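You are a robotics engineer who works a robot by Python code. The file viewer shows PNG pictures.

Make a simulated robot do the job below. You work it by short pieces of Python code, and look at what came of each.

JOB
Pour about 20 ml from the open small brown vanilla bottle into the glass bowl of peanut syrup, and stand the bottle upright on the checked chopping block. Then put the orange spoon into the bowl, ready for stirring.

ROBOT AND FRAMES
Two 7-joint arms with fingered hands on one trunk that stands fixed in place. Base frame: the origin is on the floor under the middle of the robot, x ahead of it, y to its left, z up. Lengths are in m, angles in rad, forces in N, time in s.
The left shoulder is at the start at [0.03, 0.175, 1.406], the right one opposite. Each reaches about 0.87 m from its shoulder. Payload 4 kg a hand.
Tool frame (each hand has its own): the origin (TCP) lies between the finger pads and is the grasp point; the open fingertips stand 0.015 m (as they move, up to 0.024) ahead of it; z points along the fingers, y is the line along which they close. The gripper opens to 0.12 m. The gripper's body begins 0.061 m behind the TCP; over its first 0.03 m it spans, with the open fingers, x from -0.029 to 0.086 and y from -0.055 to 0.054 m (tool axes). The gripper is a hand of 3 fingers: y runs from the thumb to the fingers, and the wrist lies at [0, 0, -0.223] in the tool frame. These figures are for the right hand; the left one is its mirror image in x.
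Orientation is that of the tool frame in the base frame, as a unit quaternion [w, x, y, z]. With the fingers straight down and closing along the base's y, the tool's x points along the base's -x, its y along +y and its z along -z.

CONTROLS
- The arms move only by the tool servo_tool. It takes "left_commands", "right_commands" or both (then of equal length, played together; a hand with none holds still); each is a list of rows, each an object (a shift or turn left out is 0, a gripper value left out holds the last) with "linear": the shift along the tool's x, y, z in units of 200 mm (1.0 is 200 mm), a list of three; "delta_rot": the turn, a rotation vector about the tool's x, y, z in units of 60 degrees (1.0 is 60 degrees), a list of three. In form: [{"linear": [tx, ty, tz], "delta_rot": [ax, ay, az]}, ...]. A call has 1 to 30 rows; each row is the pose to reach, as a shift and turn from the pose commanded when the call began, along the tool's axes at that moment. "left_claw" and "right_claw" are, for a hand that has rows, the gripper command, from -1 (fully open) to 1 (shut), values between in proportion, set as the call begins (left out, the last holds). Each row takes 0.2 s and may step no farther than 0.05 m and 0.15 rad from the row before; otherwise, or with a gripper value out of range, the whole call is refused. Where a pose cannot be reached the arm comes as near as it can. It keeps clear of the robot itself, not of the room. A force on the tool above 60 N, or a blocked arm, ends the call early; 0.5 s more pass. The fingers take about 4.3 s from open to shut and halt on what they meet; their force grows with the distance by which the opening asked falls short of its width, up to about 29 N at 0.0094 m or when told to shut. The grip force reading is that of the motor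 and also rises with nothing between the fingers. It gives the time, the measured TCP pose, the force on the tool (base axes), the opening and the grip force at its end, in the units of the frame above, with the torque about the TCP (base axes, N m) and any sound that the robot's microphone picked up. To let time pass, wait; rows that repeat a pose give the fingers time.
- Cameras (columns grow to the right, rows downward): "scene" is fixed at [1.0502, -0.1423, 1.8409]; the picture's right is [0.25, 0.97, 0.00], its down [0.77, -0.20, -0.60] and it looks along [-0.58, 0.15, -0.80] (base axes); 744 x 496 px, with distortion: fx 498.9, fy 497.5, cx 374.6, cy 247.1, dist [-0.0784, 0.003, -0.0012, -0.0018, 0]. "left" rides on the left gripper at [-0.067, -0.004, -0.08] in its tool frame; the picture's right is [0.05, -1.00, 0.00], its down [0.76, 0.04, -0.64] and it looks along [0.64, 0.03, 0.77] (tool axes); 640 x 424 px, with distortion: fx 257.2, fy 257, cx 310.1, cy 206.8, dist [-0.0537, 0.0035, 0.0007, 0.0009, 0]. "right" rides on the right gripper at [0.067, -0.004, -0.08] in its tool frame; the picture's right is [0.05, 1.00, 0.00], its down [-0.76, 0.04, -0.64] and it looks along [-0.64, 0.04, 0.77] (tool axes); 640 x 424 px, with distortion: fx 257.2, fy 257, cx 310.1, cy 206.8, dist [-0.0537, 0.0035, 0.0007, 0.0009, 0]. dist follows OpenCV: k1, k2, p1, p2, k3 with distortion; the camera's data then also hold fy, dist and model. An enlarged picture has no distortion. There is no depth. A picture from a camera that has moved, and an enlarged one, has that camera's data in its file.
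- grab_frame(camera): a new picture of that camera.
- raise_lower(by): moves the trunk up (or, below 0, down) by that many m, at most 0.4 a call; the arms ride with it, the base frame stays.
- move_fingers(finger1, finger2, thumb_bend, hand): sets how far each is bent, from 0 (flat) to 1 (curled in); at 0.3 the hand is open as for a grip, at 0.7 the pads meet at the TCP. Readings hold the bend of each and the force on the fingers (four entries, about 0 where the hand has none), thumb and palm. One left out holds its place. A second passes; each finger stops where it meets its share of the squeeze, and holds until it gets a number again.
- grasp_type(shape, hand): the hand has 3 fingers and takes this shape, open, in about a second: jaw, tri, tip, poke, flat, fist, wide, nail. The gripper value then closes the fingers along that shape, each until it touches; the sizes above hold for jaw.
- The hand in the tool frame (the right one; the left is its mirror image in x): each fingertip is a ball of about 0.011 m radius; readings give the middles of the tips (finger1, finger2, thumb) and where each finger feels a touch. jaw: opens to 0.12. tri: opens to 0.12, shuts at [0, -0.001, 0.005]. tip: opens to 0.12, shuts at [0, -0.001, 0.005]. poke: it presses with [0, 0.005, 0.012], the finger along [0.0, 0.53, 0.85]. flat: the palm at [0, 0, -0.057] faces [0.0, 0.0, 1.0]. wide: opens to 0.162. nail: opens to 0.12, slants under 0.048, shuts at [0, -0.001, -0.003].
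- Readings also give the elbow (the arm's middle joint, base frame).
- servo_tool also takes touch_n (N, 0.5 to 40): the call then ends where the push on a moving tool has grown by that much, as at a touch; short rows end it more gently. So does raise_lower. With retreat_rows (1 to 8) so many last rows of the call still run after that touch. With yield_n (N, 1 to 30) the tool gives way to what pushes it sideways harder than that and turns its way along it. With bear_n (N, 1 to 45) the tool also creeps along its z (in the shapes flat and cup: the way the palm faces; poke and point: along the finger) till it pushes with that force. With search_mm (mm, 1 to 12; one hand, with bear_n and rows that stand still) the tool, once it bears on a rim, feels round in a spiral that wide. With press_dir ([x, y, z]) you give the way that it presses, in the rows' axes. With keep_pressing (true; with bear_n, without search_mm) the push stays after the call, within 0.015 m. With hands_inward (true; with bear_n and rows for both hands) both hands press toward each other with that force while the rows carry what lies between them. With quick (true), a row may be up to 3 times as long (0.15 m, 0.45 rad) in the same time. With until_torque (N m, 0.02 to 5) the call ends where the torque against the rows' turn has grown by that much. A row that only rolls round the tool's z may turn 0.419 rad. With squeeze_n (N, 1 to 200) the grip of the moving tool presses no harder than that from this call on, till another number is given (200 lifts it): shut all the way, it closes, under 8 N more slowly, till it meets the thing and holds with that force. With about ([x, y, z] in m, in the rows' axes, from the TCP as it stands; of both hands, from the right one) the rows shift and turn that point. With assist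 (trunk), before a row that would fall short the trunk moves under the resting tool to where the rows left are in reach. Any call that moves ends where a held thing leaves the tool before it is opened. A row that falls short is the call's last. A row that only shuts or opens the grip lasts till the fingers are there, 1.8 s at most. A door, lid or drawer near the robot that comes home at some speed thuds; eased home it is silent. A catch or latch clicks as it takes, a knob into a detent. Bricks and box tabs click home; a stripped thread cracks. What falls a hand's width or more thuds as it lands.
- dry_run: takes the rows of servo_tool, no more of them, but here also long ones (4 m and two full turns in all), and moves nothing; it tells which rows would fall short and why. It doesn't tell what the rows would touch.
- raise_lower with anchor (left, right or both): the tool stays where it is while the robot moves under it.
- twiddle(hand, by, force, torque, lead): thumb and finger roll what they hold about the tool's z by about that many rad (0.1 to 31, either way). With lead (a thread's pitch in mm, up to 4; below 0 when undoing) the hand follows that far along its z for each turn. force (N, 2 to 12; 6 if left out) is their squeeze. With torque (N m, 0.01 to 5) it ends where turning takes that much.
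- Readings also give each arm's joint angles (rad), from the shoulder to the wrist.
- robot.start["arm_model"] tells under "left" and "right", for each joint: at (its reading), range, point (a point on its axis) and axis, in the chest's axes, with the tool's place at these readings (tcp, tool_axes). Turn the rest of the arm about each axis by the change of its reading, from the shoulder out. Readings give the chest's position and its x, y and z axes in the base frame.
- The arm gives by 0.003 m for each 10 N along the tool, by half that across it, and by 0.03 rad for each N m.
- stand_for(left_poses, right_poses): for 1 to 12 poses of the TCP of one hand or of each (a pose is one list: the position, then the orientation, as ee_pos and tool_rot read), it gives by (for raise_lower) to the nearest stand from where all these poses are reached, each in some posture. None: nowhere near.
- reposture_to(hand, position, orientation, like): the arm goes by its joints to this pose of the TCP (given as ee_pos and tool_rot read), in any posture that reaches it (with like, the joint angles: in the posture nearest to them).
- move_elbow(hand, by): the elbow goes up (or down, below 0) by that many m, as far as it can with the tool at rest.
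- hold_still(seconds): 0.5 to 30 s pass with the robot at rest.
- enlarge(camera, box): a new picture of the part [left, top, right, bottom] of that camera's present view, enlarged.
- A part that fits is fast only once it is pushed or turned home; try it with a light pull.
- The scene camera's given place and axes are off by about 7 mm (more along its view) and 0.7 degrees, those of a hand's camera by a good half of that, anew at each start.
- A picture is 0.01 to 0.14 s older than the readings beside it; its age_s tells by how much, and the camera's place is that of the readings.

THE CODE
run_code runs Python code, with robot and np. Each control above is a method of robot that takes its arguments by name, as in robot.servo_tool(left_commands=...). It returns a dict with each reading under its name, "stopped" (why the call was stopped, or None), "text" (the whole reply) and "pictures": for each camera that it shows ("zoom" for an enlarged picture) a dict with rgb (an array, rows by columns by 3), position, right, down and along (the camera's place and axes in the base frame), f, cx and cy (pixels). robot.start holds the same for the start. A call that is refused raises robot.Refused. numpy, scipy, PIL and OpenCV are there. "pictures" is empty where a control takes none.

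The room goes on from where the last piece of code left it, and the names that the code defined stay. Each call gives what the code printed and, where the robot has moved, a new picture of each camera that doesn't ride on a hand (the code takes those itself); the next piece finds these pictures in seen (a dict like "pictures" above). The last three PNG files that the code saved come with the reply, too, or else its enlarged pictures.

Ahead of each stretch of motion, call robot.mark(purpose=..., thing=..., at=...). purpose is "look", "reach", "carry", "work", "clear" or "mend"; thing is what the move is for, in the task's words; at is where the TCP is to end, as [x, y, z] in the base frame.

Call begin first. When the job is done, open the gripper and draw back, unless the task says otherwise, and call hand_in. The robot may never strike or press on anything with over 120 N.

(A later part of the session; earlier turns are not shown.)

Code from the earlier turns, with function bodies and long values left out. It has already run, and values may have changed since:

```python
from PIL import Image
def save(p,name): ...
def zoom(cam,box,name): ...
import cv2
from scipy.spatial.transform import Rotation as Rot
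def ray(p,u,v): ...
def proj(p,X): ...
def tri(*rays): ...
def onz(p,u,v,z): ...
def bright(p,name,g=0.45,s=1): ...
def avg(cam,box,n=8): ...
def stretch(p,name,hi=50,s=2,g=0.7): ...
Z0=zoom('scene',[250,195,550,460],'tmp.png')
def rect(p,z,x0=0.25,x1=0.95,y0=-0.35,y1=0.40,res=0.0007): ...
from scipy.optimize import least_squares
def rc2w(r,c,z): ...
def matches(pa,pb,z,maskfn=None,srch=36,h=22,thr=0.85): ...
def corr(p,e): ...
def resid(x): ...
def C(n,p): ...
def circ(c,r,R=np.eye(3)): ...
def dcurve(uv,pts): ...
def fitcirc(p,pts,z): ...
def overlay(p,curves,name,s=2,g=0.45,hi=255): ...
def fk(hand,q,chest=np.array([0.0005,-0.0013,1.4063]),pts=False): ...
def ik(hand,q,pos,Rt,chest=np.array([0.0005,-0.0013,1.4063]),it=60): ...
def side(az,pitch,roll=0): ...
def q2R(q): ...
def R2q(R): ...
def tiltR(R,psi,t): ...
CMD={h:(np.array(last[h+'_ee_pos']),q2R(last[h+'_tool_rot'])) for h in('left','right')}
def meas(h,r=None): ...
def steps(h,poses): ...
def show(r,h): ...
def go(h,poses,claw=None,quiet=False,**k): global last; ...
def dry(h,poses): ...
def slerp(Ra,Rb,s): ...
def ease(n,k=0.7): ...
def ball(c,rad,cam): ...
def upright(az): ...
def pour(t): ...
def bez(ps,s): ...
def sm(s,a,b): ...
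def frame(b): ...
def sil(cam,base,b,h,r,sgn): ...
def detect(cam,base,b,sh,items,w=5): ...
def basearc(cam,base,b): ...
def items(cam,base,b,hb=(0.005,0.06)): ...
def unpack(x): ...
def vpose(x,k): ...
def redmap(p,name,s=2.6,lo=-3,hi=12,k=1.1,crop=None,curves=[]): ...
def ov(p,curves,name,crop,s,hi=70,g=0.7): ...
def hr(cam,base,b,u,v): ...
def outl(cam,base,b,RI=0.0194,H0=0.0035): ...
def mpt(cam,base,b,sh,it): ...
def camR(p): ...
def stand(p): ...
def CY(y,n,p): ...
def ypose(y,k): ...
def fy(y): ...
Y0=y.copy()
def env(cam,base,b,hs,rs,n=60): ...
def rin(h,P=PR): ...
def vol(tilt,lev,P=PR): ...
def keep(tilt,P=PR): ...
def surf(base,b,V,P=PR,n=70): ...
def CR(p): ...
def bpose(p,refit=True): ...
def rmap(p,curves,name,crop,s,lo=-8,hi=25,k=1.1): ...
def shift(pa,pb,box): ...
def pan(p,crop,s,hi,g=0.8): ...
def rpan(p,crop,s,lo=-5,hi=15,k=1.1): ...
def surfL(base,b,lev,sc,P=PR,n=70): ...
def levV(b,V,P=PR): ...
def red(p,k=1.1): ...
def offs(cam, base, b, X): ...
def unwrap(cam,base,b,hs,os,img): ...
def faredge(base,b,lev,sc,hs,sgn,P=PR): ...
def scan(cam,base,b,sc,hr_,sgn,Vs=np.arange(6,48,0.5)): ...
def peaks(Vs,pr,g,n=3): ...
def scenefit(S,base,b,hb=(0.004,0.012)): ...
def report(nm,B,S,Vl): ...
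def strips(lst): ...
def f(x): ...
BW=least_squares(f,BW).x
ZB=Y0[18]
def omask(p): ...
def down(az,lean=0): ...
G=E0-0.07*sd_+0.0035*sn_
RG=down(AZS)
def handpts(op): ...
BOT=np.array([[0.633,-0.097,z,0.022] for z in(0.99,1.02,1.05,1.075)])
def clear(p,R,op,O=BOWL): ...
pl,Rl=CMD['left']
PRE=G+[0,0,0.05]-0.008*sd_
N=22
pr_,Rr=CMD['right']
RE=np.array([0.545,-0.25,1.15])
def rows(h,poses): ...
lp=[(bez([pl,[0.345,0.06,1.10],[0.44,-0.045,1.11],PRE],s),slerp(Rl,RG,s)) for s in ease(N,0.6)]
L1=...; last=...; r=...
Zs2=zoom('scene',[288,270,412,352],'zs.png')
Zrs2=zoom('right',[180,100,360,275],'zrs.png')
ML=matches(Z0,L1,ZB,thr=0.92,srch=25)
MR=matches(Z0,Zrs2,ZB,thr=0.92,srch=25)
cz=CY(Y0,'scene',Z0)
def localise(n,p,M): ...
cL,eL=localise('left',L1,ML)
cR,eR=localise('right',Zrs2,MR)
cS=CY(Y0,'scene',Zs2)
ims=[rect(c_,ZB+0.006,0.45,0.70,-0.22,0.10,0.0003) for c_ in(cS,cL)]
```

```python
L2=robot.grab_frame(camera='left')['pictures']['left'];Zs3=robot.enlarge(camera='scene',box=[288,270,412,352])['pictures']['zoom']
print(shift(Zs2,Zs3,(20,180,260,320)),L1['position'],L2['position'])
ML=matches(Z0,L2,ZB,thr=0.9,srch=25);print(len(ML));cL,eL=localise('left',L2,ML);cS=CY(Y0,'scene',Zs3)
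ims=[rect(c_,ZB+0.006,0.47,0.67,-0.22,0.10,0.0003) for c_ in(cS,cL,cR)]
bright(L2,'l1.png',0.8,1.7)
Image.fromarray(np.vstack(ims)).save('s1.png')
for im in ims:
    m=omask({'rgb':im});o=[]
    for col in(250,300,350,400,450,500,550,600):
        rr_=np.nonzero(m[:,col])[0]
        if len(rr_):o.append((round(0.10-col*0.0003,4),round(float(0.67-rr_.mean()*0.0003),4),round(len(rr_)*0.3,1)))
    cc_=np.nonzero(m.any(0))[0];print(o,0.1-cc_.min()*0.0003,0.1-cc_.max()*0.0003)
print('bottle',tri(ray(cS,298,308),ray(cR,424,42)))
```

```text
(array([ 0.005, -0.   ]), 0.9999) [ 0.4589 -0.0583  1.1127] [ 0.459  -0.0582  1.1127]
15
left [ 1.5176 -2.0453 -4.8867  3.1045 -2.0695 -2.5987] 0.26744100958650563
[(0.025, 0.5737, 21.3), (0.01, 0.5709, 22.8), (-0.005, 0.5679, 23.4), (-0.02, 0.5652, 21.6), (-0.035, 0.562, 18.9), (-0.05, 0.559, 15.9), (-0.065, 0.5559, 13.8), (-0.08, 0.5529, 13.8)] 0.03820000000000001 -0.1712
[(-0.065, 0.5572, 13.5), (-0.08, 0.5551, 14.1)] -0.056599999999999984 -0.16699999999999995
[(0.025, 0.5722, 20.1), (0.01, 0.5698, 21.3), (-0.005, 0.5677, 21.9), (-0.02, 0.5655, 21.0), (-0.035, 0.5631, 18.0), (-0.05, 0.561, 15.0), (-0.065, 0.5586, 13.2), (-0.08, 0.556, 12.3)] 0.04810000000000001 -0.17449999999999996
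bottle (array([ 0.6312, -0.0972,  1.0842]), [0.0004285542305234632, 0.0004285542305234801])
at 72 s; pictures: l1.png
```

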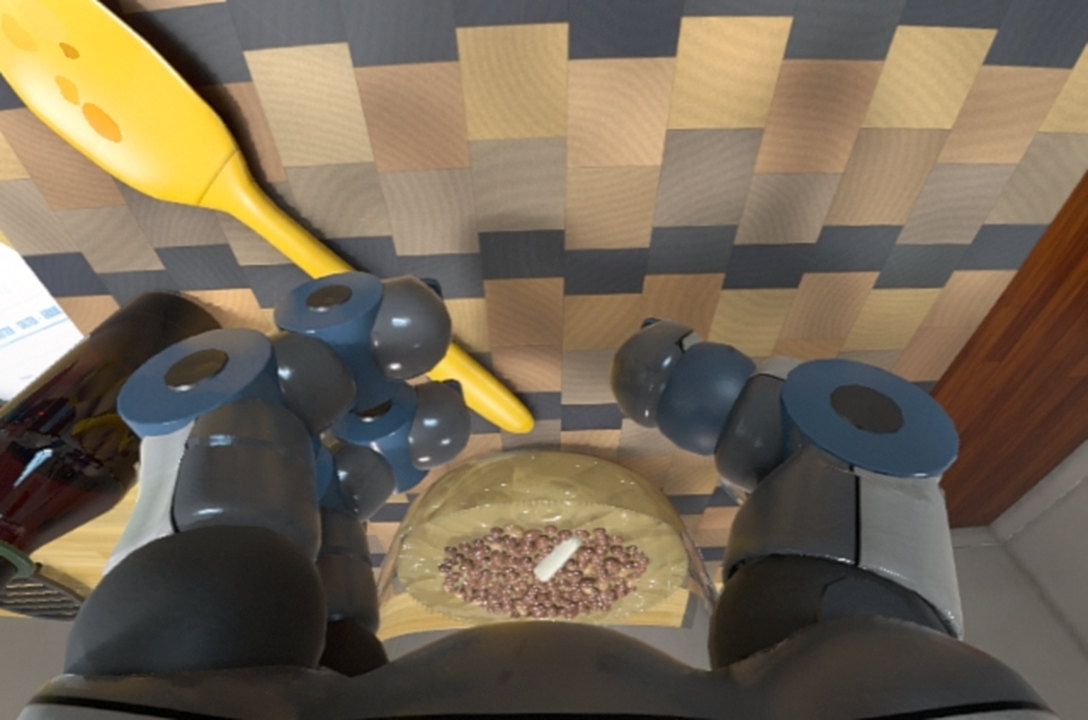

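```python
pm,Rm=meas('left')
Zh5=zoom('scene',[320,195,410,300],'tmp.png');Zh6=zoom('right',[40,0,260,175],'tmp.png')
c1=CY(Y0,'scene',Zh5);c2=corr(C('right',Zh6),eR)
for c_,nm in((c1,'o1.png'),(c2,'o2.png')):
    ov(c_,[(ball(pm+Rm@h[:3],h[3],c_)[::16],'lime') for h in handpts(0.034)]+[(circ([*BW[:3]],BW[3]+0.004),'red')],nm,(0,0,c_['rgb'].shape[1],c_['rgb'].shape[0]),2,hi=200)
sd2=np.array([np.cos(np.radians(80)),np.sin(np.radians(80)),0]);E2=np.array([0.5775,0.049,0])
for a in(0.06,0.065,0.07,0.075,0.08,0.085):
    g=E2-a*sd2;g[2]=ZB+0.008
    print(a,g,[(az,ln,clear(g,down(az,ln),0.034),clear(g,down(az,ln),0.034,BOT)) for az,ln in((80,0),(80,3))])
```

```text
tmp.png {'f': 2366.5, 'cx': 417.5, 'cy': 248.2} (500, 744, 3)
tmp.png {'f': 544.6, 'cx': 692.9, 'cy': 490.1} (422, 640, 3)
0.06 [ 0.5671 -0.0101  0.9804] [(80, 0, (-0.007, 17), (0.025, 2)), (80, 3, (-0.003, 17), (0.024, 2))]
0.065 [ 0.5662 -0.015   0.9804] [(80, 0, (-0.003, 17), (0.02, 2)), (80, 3, (0.001, 17), (0.019, 2))]
0.07 [ 0.5653 -0.0199  0.9804] [(80, 0, (0.001, 17), (0.016, 2)), (80, 3, (0.006, 17), (0.015, 2))]
0.075 [ 0.5645 -0.0249  0.9804] [(80, 0, (0.006, 17), (0.012, 2)), (80, 3, (0.01, 17), (0.01, 2))]
0.08 [ 0.5636 -0.0298  0.9804] [(80, 0, (0.01, 17), (0.008, 2)), (80, 3, (0.015, 17), (0.006, 2))]
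0.085 [ 0.5627 -0.0347  0.9804] [(80, 0, (0.015, 17), (0.003, 2)), (80, 3, (0.019, 17), (0.002, 2))]
at 72 s; pictures: tmp.png, o1.png, o2.png
```

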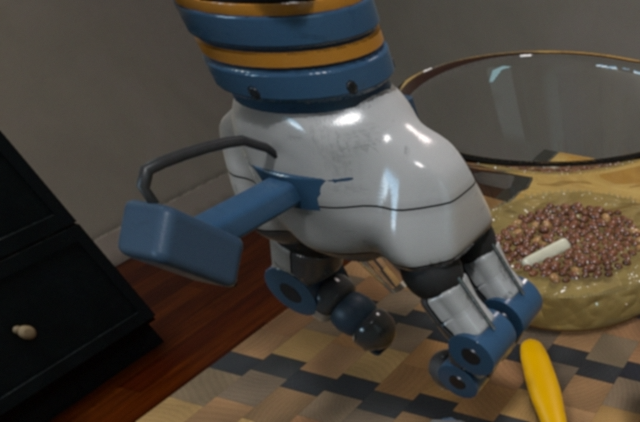

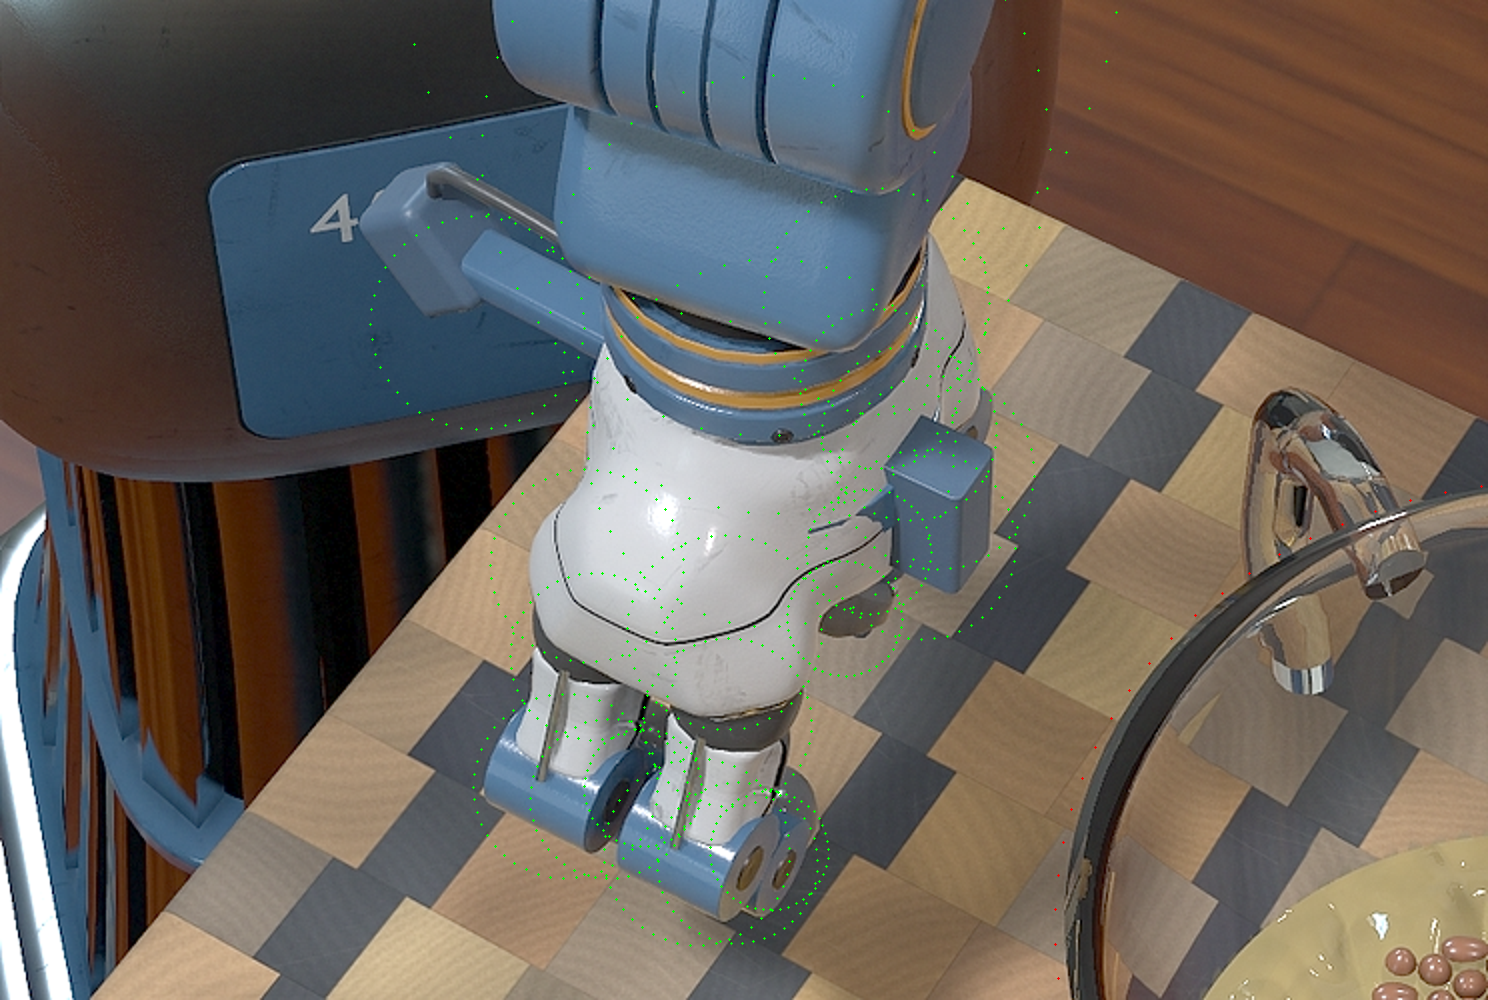

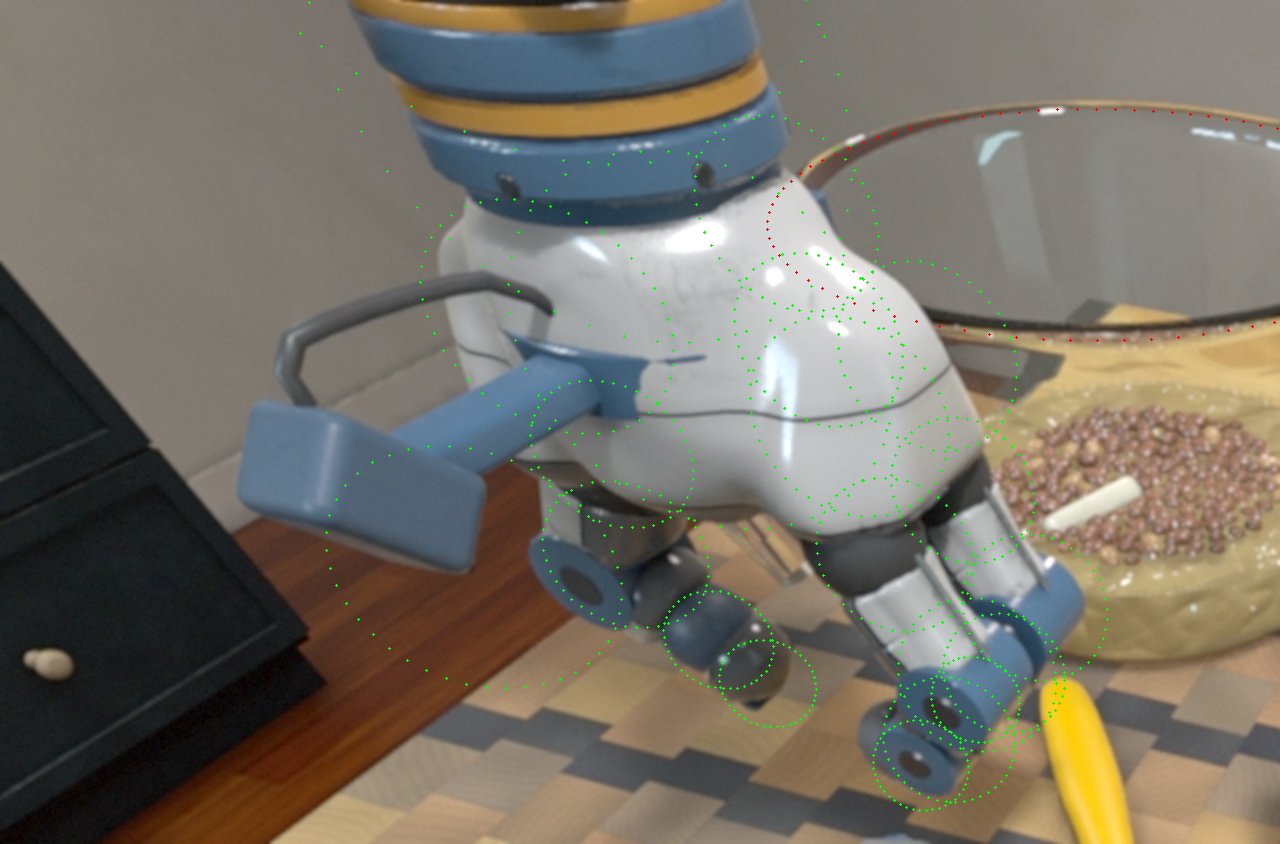

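```python
print([proj(c2,pm+Rm@np.array(t))[0]*2 for t in last['left_fingertips']])
G=E2-0.077*sd2;G[2]=ZB+0.015;RG=down(80,1);G=G+0.001*RG[:,1]
p0,R0=CMD['left']
path=[(bez([p0,G+[-0.012,-0.006,0.045],G+[-0.001,-0.004,0.03],G],s),slerp(R0,RG,sm(s,0,0.7))) for s in ease(12,0.8)]
print([(clear(*q,0.034)[0],clear(*q,0.034,BOT)[0]) for q in path],steps('left',path))
print([(round(float((q[0]-G)@RG[:,1]),4),round(float(q[0][2]-ZB),3)) for q in path])
d=robot.dry_run(left_commands=rows('left',path))['text'];print(d)
if d.startswith('every') and min(min(clear(*q,0.034)[0],clear(*q,0.034,BOT)[0]) for q in path)>=0.005:
    robot.mark(purpose='reach',thing='orange spoon',at=G.tolist())
    r=go('left',path)
    L3=robot.grab_frame(camera='left')['pictures']['left'];bright(L3,'l1.png',0.8,1.7)
    Z11=zoom('scene',[288,220,438,362],'z5.png');Z12=zoom('right',[130,20,360,270],'r1.png')
```

```text
[array([911.8079, 743.0849]), array([965.5111, 673.6757]), array([751.3831, 659.7673])]
[(0.027, 0.05), (0.024, 0.043), (0.022, 0.036), (0.019, 0.025), (0.016, 0.015), (0.015, 0.009), (0.014, 0.008), (0.012, 0.009), (0.009, 0.009), (0.007, 0.008), (0.007, 0.008), (0.008, 0.008)] (np.float64(0.009885152976860942), 0.1206565120518496)
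[(-0.0529, 0.062), (-0.0453, 0.061), (-0.0361, 0.06), (-0.0266, 0.057), (-0.0182, 0.054), (-0.0113, 0.049), (-0.0063, 0.043), (-0.0031, 0.036), (-0.0012, 0.029), (-0.0004, 0.023), (-0.0001, 0.018), (0.0, 0.015)]
every row is in reach
left fingertips at the last pose, as now bent (base frame): [[0.588, -0.046, 0.991], [0.593, -0.017, 0.991], [0.535, -0.022, 0.993]]
stopped None t 74.4
left_ee_pos: [0.5648, -0.0265, 0.9858]
left_tool_rot: [-0.007, 0.766, 0.643, 0.006]
left_force: [-0.6, -0.3, 0.9]
left_wrist_torque: [0.03, -0.01, -0.03]
left_opening: 0.0332
left_grasp_force: 0.0
left_shape: nail
left_bend: [0.64, 0.64, 0.52]
left_finger forces: [0.0, 0.0, 0.0, 0.0, 0.0, 0.0]
left_fingertips: [[-0.0147, 0.0273, -0.0023], [0.0151, 0.0271, -0.0037], [-0.0004, -0.0296, -0.0049]]
left_joint angles: [-0.445, 0.993, -0.082, 1.112, -0.29, 1.201, 0.349]
left_elbow: [0.2973, 0.1107, 1.2917]
left joints allow a turn about the tool's z of: [3.665, -3.142]
trunk travel left (down, up): [-0.167, 0.373]
chest position: [0.0005, 0.0005, 1.1049]
z5.png {'f': 1742.6, 'cx': 412.5, 'cy': 95.0} (500, 744, 3)
r1.png {'f': 411.3, 'cx': 432.1, 'cy': 318.1} (422, 640, 3)
at 74 s; pictures: scene, l1.png, z5.png, r1.png
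```

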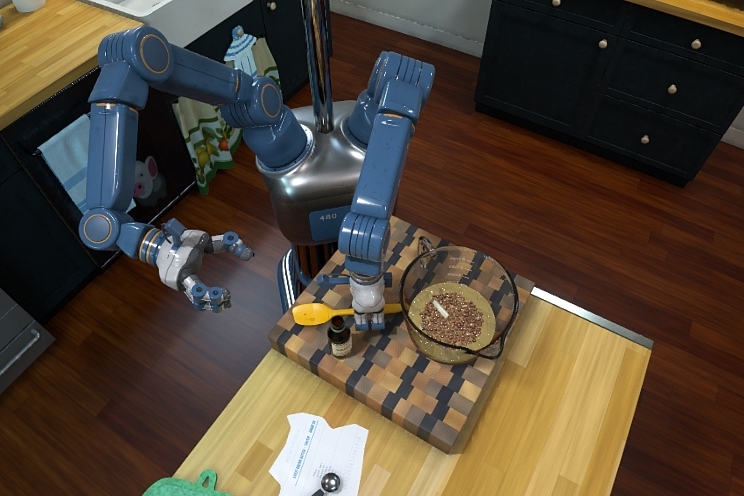

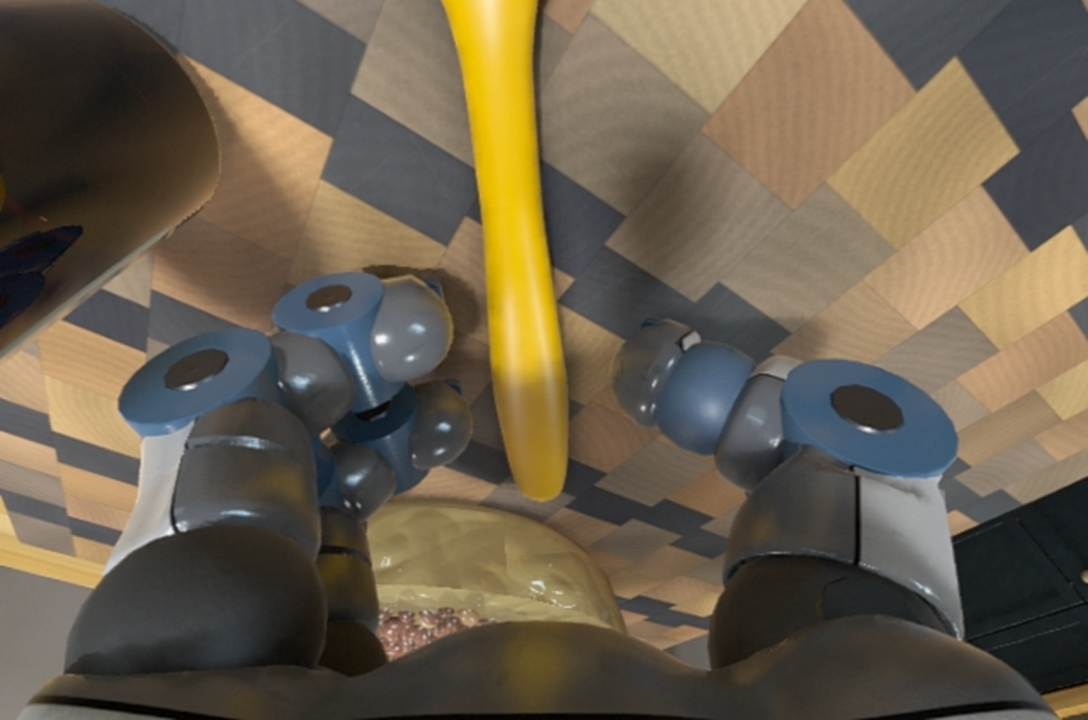

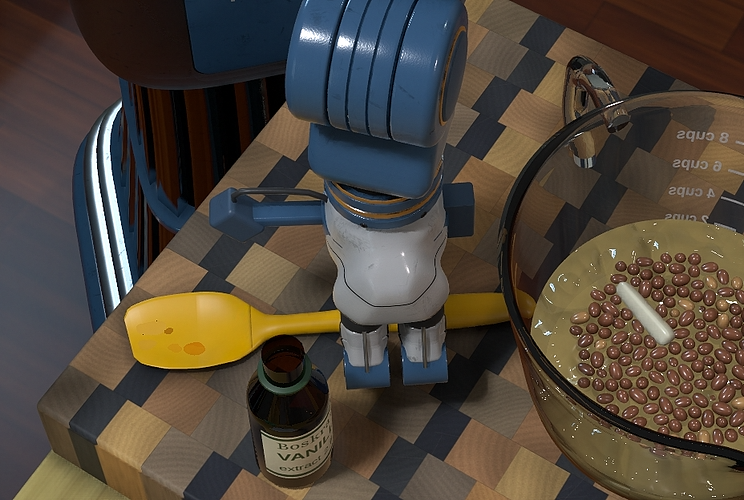

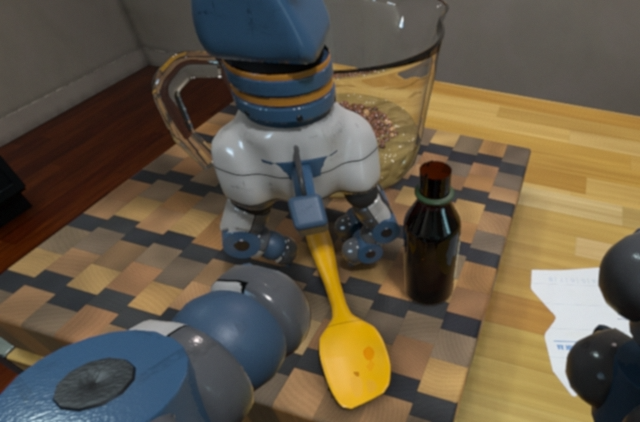

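```python
BL=avg('left',[0,0,150,210],10);cbl=corr(C('left',BL),eL)
b1=np.array([0.6315,-0.0972,ZB])
cv=[(circ(b1,0.0205),'white')]+[(circ(b1+[0,0,h],0.0194),col) for h,col in[(0.018,'lime'),(0.015,'red'),(0.012,'cyan')]]
ov(cbl,cv,'o1.png',(100,0,540,422),3,hi=70);rmap(cbl,cv,'o2.png',(100,0,540,422),3,lo=-10,hi=25,k=1.5)
BR=avg('right',[280,120,340,205],10);cbr=corr(C('right',BR),eR);rmap(cbr,cv,'o3.png',(220,150,420,422),4.5,lo=-5,hi=15,k=1.4)
```

```text
at 74 s; pictures: o1.png, o2.png, o3.png
```

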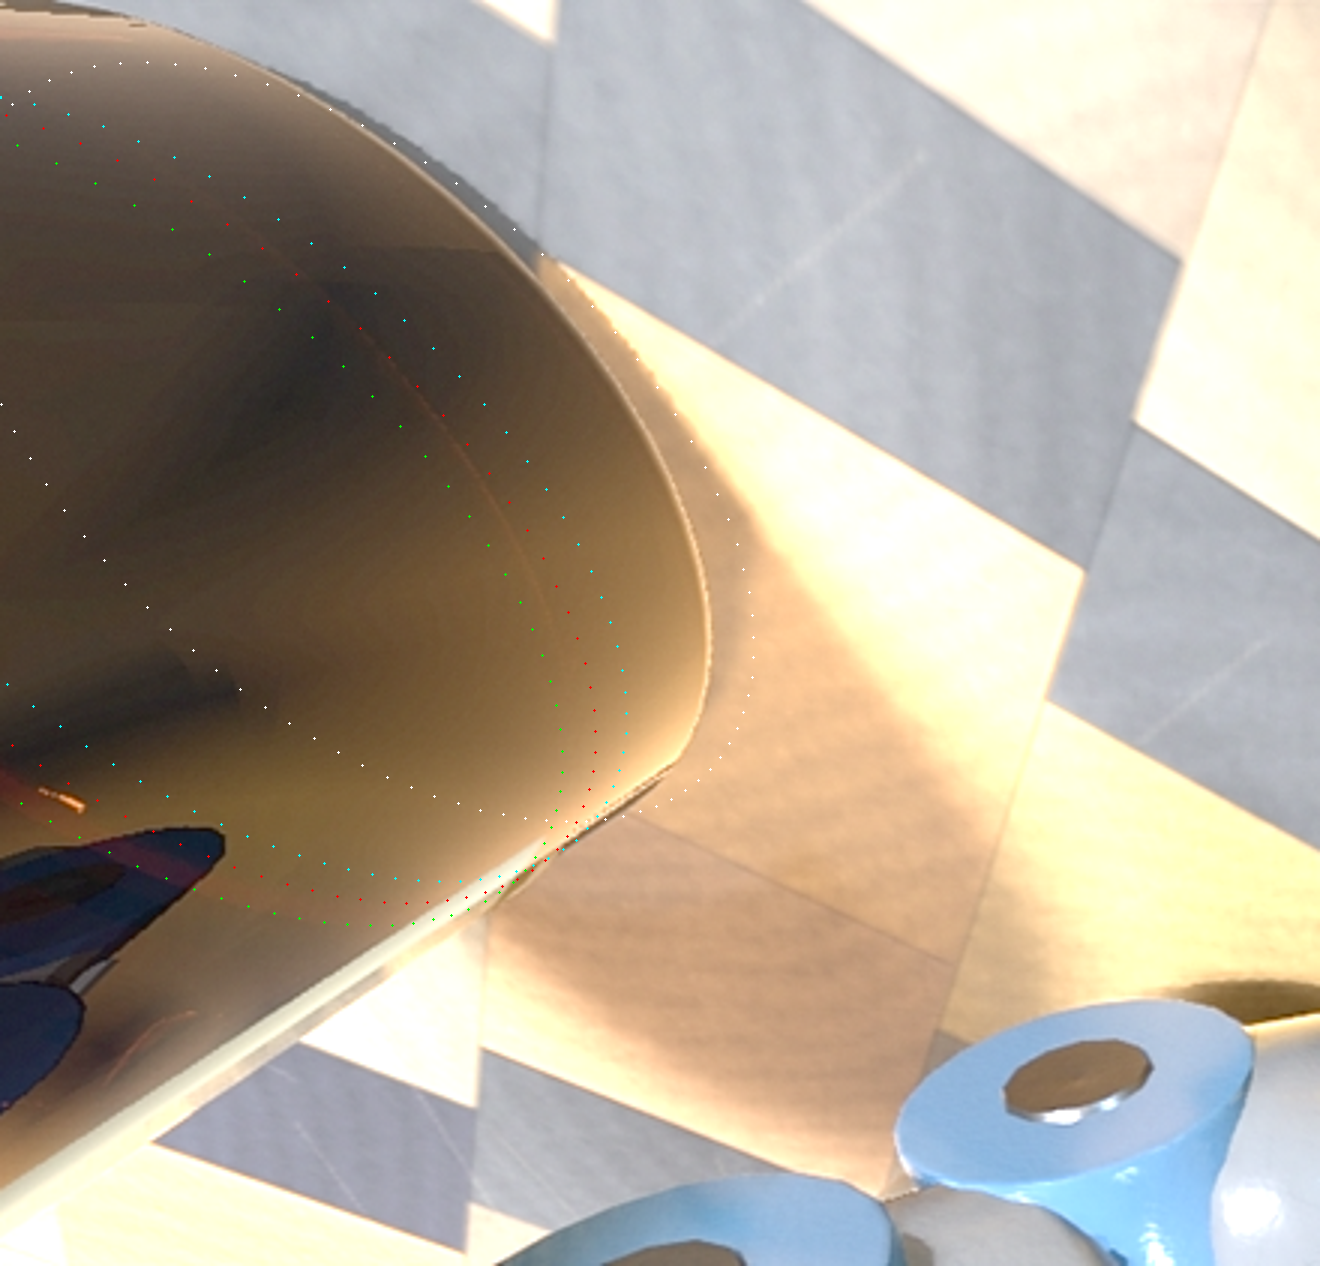

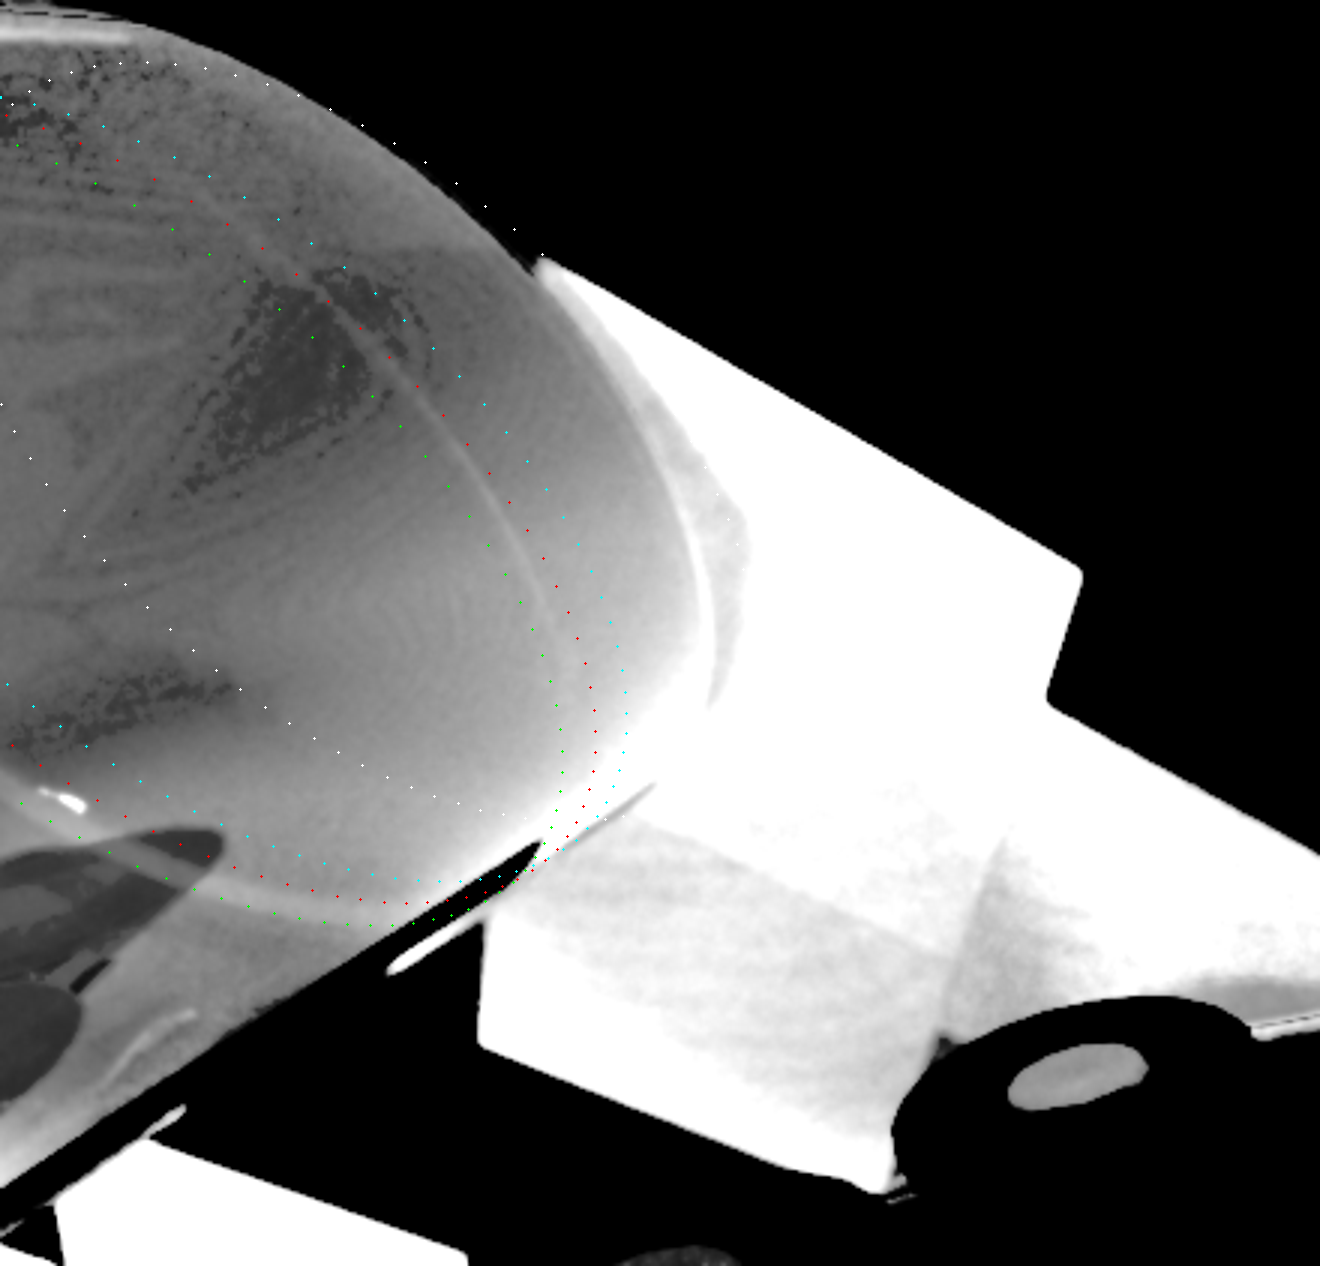

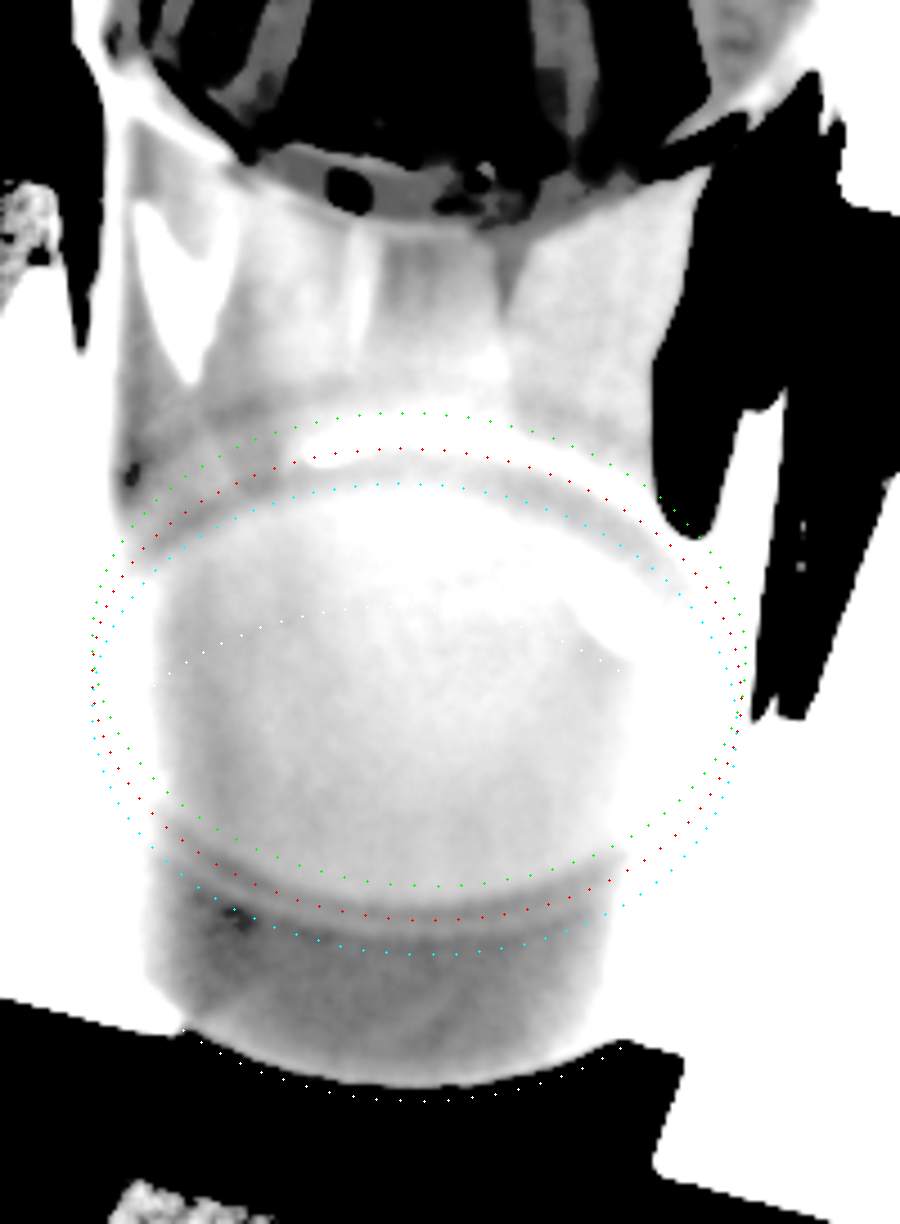

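```python
r=go('left',[CMD['left']]*2,bear_n=3,quiet=True);print(r['stopped'],r['left_ee_pos'],r['left_force'],r['left_finger forces']);print(r['text'][-300:])
CMD['left']=(np.r_[G[:2],r['left_ee_pos'][2]],RG)
r=go('left',[CMD['left']],claw=1,squeeze_n=7,bear_n=3)
L4=robot.grab_frame(camera='left')['pictures']['left'];bright(L4,'l1.png',0.8,1.7)
Z12=zoom('right',[190,130,310,215],'r1.png')
```

```text
None [0.5644, -0.0273, 0.9842] [-0.7, -0.7, 0.1] [0.0, 0.0, 0.1, 0.1, 0.1, 0.0]
426, -0.005, 1.628, 1.152, 1.26, -0.586]
right_elbow: [0.1767, -0.349, 1.3453]
left joints allow a turn about the tool's z of: [3.665, -3.142]
trunk travel left (down, up): [-0.167, 0.373]
chest position: [0.0005, 0.0005, 1.1049]
chest axes: [[1.0, 0.0, -0.0004], [0.0, 1.0, 0.0], [0.0004, 0.0, 1.0]]
stopped None t 77.2
left_ee_pos: [0.5639, -0.025, 0.9874]
left_tool_rot: [-0.006, 0.765, 0.644, 0.005]
left_force: [0.8, 0.1, 2.4]
left_wrist_torque: [-0.04, 0.02, 0.05]
left_opening: 0.0
left_grasp_force: 7.1
left_shape: nail
left_bend: [0.8, 0.8, 0.67]
left_finger forces: [2.8, 0.0, 0.0, 0.0, 0.1, 0.1]
left_fingertips: [[-0.0152, 0.0058, -0.0022], [0.0143, 0.0063, -0.0012], [-0.0006, -0.0075, -0.0068]]
left_touch: [[-0.0189, -0.0002, 0.006], -, -]
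left_joint angles: [-0.445, 0.99, -0.08, 1.112, -0.29, 1.197, 0.349]
left_elbow: [0.2986, 0.1085, 1.288]
left joints allow a turn about the tool's z of: [3.665, -3.142]
trunk travel left (down, up): [-0.167, 0.373]
chest position: [0.0007, 0.0005, 1.1049]
r1.png {'f': 1255.4, 'cx': 618.9, 'cy': 382.0} (422, 640, 3)
at 78 s; pictures: scene, l1.png, r1.png
```

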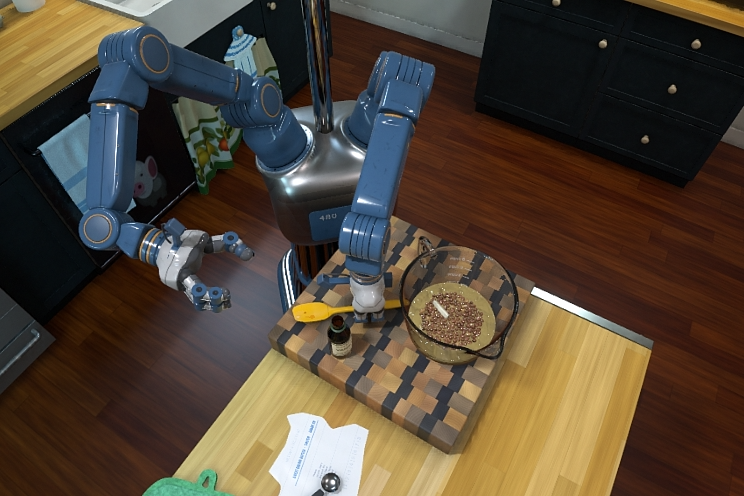

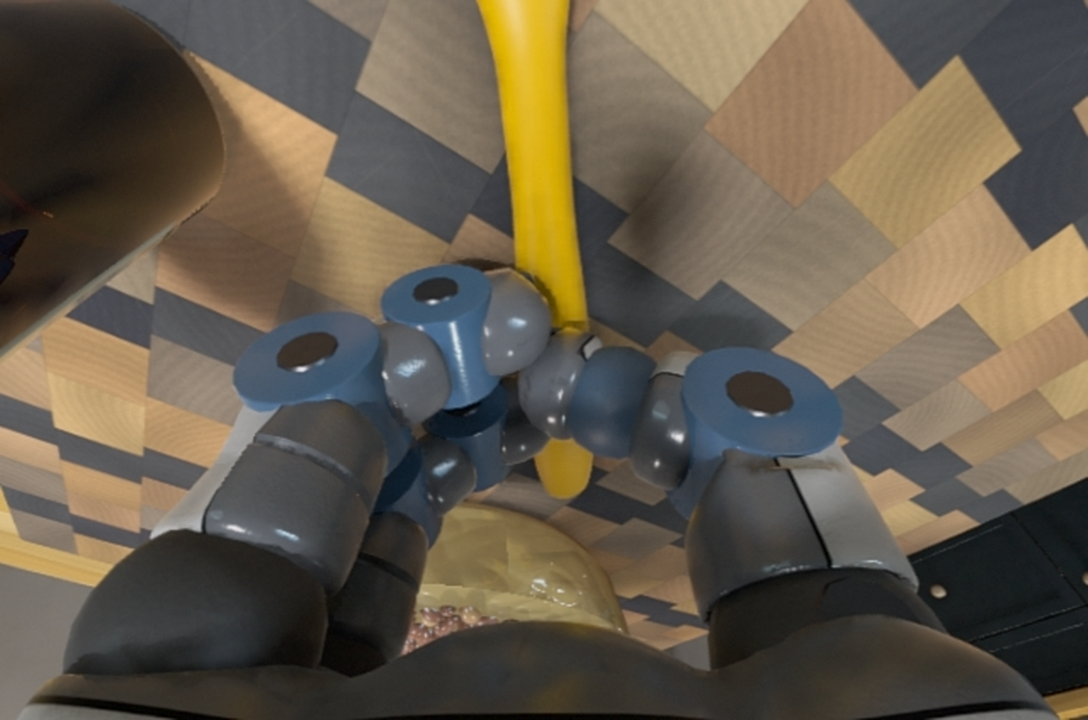

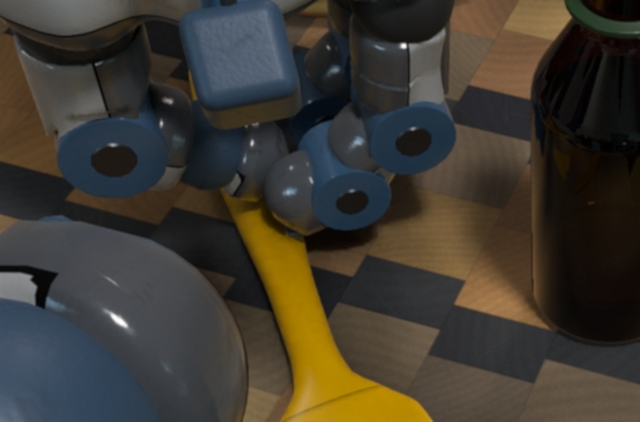

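```python
def line(L):
    c_=corr(C('left',L),eL);m=omask(L);h=cv2.cvtColor(L['rgb'],cv2.COLOR_RGB2HSV);m=(h[...,0]>16)&(h[...,0]<32)&(h[...,1]>150)&(h[...,2]>90);o=[]
    for v in(20,50,80,110,140,278):
        u=np.nonzero(m[v,250:380])[0]+250
        if len(u):o.append(onz(c_,(u.min()+u.max())/2,v,ZB+0.005))
    return np.array(o)
print(line(L3));ln=line(L4);print(ln);k=np.polyfit(ln[:,1],ln[:,0],1);print(90-np.degrees(np.arctan(k[0])),np.polyval(k,-0.026))
Zf=avg('right',[215,140,280,190],3);stretch(Zf,'r1.png',110,2)
```

```text
[[ 0.5551 -0.0932  0.9774]
 [ 0.5563 -0.0856  0.9774]
 [ 0.5575 -0.0769  0.9774]
 [ 0.5591 -0.0672  0.9774]
 [ 0.5609 -0.056   0.9774]
 [ 0.5745  0.0329  0.9774]]
[[ 0.5484 -0.0922  0.9774]
 [ 0.5493 -0.0844  0.9774]
 [ 0.5503 -0.0756  0.9774]
 [ 0.5516 -0.0657  0.9774]
 [ 0.553  -0.0543  0.9774]
 [ 0.5648  0.0352  0.9774]]
82.63297293074368 0.5568055481817817
at 78 s; pictures: r1.png
```

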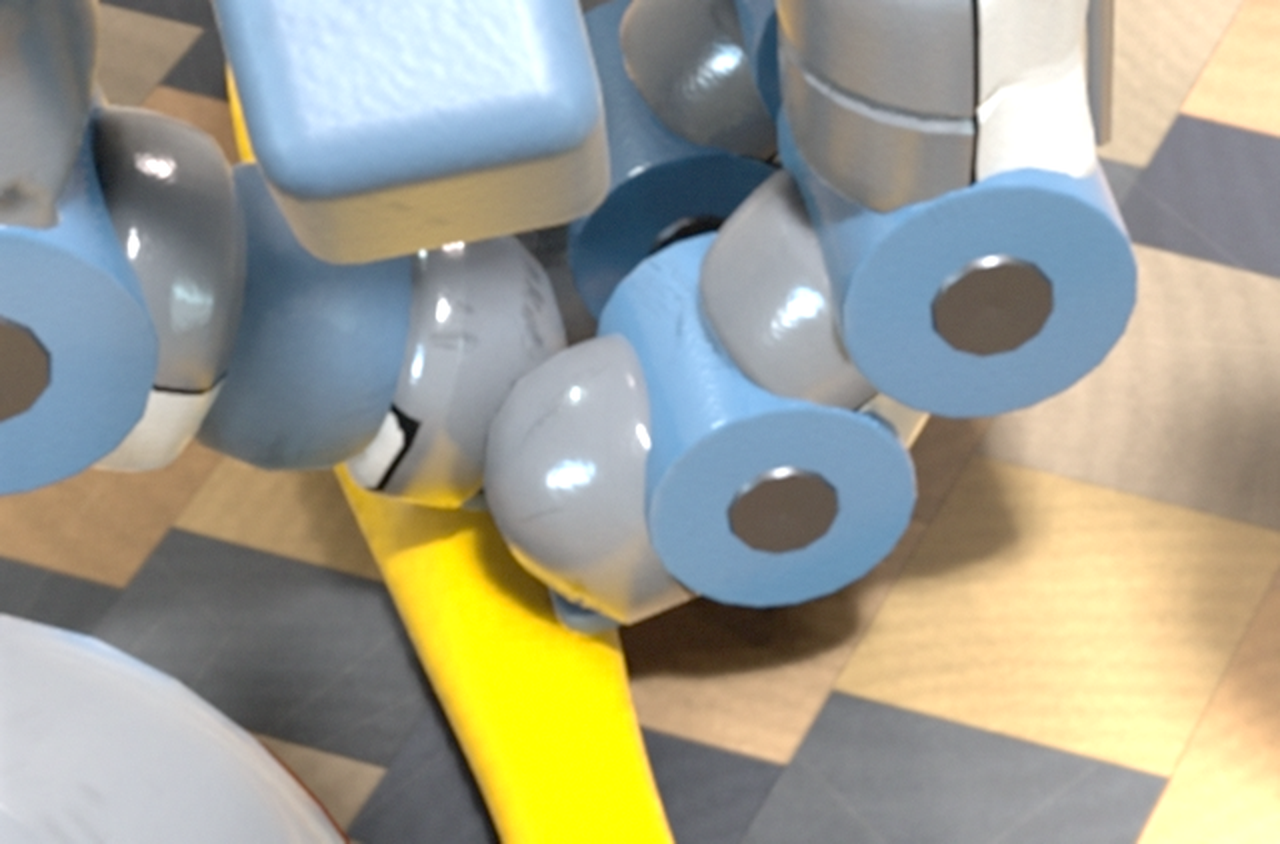

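```python
RG=down(82,0)@Rot.from_rotvec([np.radians(-3),0,0]).as_matrix()
print((RG@[0,-0.028,0])[2])
assert (RG@[0,-0.028,0])[2]<0
G=np.array([np.polyval(k,-0.023)+0.0012,-0.023,0.982])
p0,R0=meas('left');H=G+[0,0,0.007]
path=[(bez([p0,p0+[0,0,0.009],H+[0,0,0.006],H],s),slerp(R0,RG,s)) for s in np.arange(1,7)/6]
print([(clear(*q,0.034)[0],clear(*q,0.034,BOT)[0]) for q in path+[(G,RG)]])
robot.mark(purpose='mend',thing='orange spoon',at=G.tolist())
r=go('left',path,claw=1-2*0.032/0.12)
L5=robot.grab_frame(camera='left')['pictures']['left'];bright(L5,'l1.png',0.8,1.7);ln=line(L5);k=np.polyfit(ln[:,1],ln[:,0],1);print(90-np.degrees(np.arctan(k[0])),np.polyval(k,-0.023))
```

```text
-0.0014654067748024273
[(0.006, 0.011), (0.006, 0.013), (0.007, 0.014), (0.007, 0.016), (0.008, 0.017), (0.009, 0.017), (0.01, 0.017)]
stopped None t 79.2
left_ee_pos: [0.5578, -0.0226, 0.9898]
left_tool_rot: [0.017, 0.754, 0.657, 0.017]
left_force: [0.4, 0.8, -0.7]
left_wrist_torque: [-0.01, 0.02, 0.02]
left_opening: 0.032
left_grasp_force: 0.0
left_shape: nail
left_bend: [0.65, 0.65, 0.53]
left_finger forces: [0.1, 0.1, 0.0, 0.1, 0.0, 0.1]
left_fingertips: [[-0.0164, 0.0257, -0.0048], [0.0149, 0.026, -0.0025], [0.0003, -0.0282, -0.0053]]
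left_joint angles: [-0.457, 0.918, -0.094, 1.243, -0.295, 1.093, 0.401]
left_elbow: [0.2866, 0.1167, 1.3104]
left joints allow a turn about the tool's z of: [3.84, -3.316]
trunk travel left (down, up): [-0.167, 0.373]
chest position: [0.0005, 0.0005, 1.1049]
83.34608852240756 0.5566986278739918
at 79 s; pictures: scene, l1.png
```

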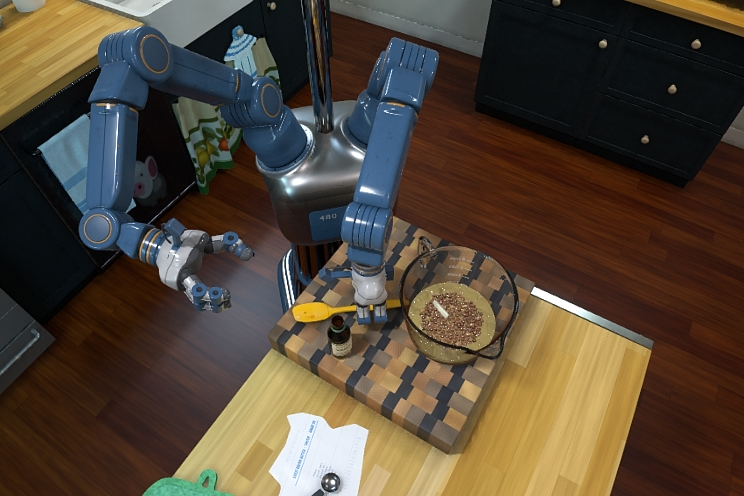

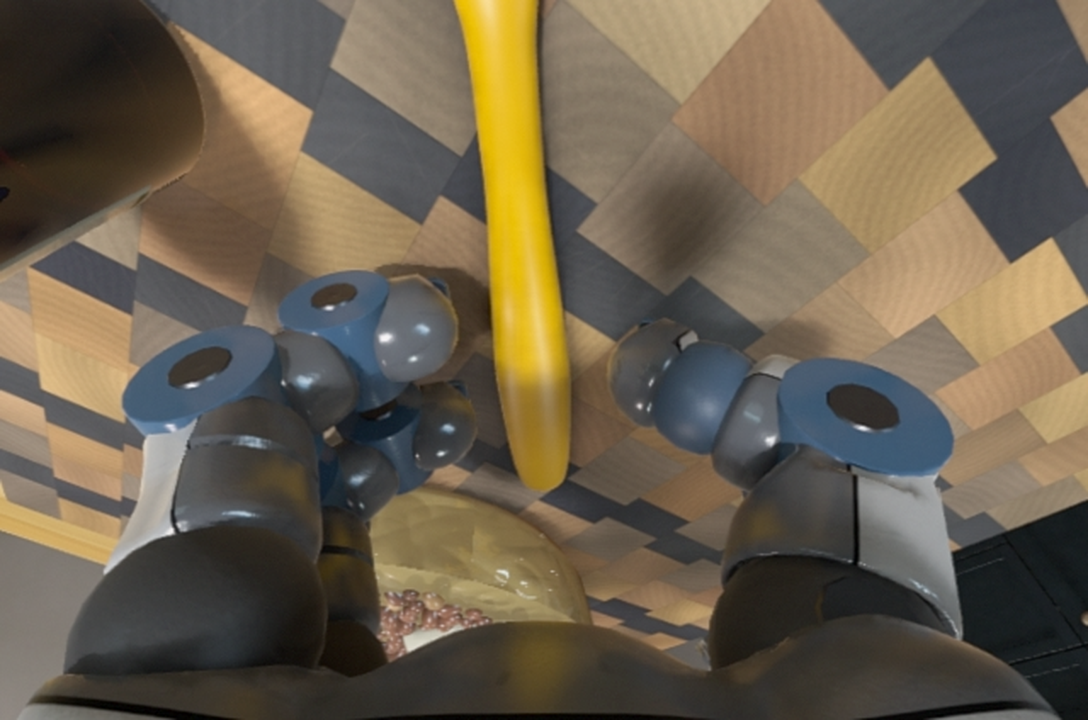

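```python
r=go('left',[CMD['left']]*9,bear_n=3.5)
ff=r['left_finger forces']
if r['left_ee_pos'][2]<0.983 and ff[0]+ff[1]+ff[4]>1.8:
    CMD['left']=meas('left')
    r=go('left',[CMD['left']],claw=1,squeeze_n=5,bear_n=3)
L6=robot.grab_frame(camera='left')['pictures']['left'];bright(L6,'l1.png',0.8,1.7)
Zf=avg('right',[205,140,280,195],3);stretch(Zf,'r1.png',110,2)
```

```text
stopped None t 81.2
left_ee_pos: [0.5575, -0.0216, 0.98]
left_tool_rot: [0.017, 0.754, 0.657, 0.017]
left_force: [-1.4, -0.2, 4.1]
left_mean force: [-0.05, -0.03, 0.55]
left_wrist_torque: [0.01, 0.12, -0.02]
left_opening: 0.0323
left_grasp_force: 0.1
left_shape: nail
left_bend: [0.65, 0.65, 0.52]
left_finger forces: [0.1, 0.0, 0.0, 0.0, 4.6, 0.0]
left_fingertips: [[-0.0164, 0.0257, -0.0048], [0.0149, 0.026, -0.0025], [0.0003, -0.0282, -0.0053]]
left_touch: [-, -, [-0.0003, -0.0247, 0.0087]]
left_joint angles: [-0.452, 0.934, -0.096, 1.248, -0.297, 1.072, 0.403]
left_elbow: [0.2922, 0.117, 1.3067]
left joints allow a turn about the tool's z of: [3.84, -3.316]
trunk travel left (down, up): [-0.167, 0.373]
chest position: [0.0001, 0.0009, 1.1059]
stopped None t 82.9
left_ee_pos: [0.5581, -0.0225, 0.9794]
left_tool_rot: [0.02, 0.754, 0.657, 0.018]
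left_force: [0.9, -0.9, 3.4]
left_wrist_torque: [0.06, 0.01, -0.01]
left_opening: 0.01
left_grasp_force: 5.1
left_shape: nail
left_bend: [0.76, 0.77, 0.61]
left_finger forces: [2.2, 4.1, 0.0, 0.0, 3.7, 0.1]
left_fingertips: [[-0.0159, 0.0155, -0.0033], [0.0155, 0.0157, -0.0028], [-0.0004, -0.0173, -0.0043]]
left_touch: [[-0.0196, 0.007, 0.0042], [0.015, 0.0068, 0.0016], [0.0, -0.0094, 0.001]]
left_joint angles: [-0.454, 0.929, -0.098, 1.258, -0.3, 1.058, 0.405]
left_elbow: [0.2895, 0.1166, 1.3113]
left joints allow a turn about the tool's z of: [3.84, -3.316]
trunk travel left (down, up): [-0.167, 0.373]
chest position: [0.0006, 0.0008, 1.1058]
at 83 s; pictures: scene, l1.png, r1.png
```

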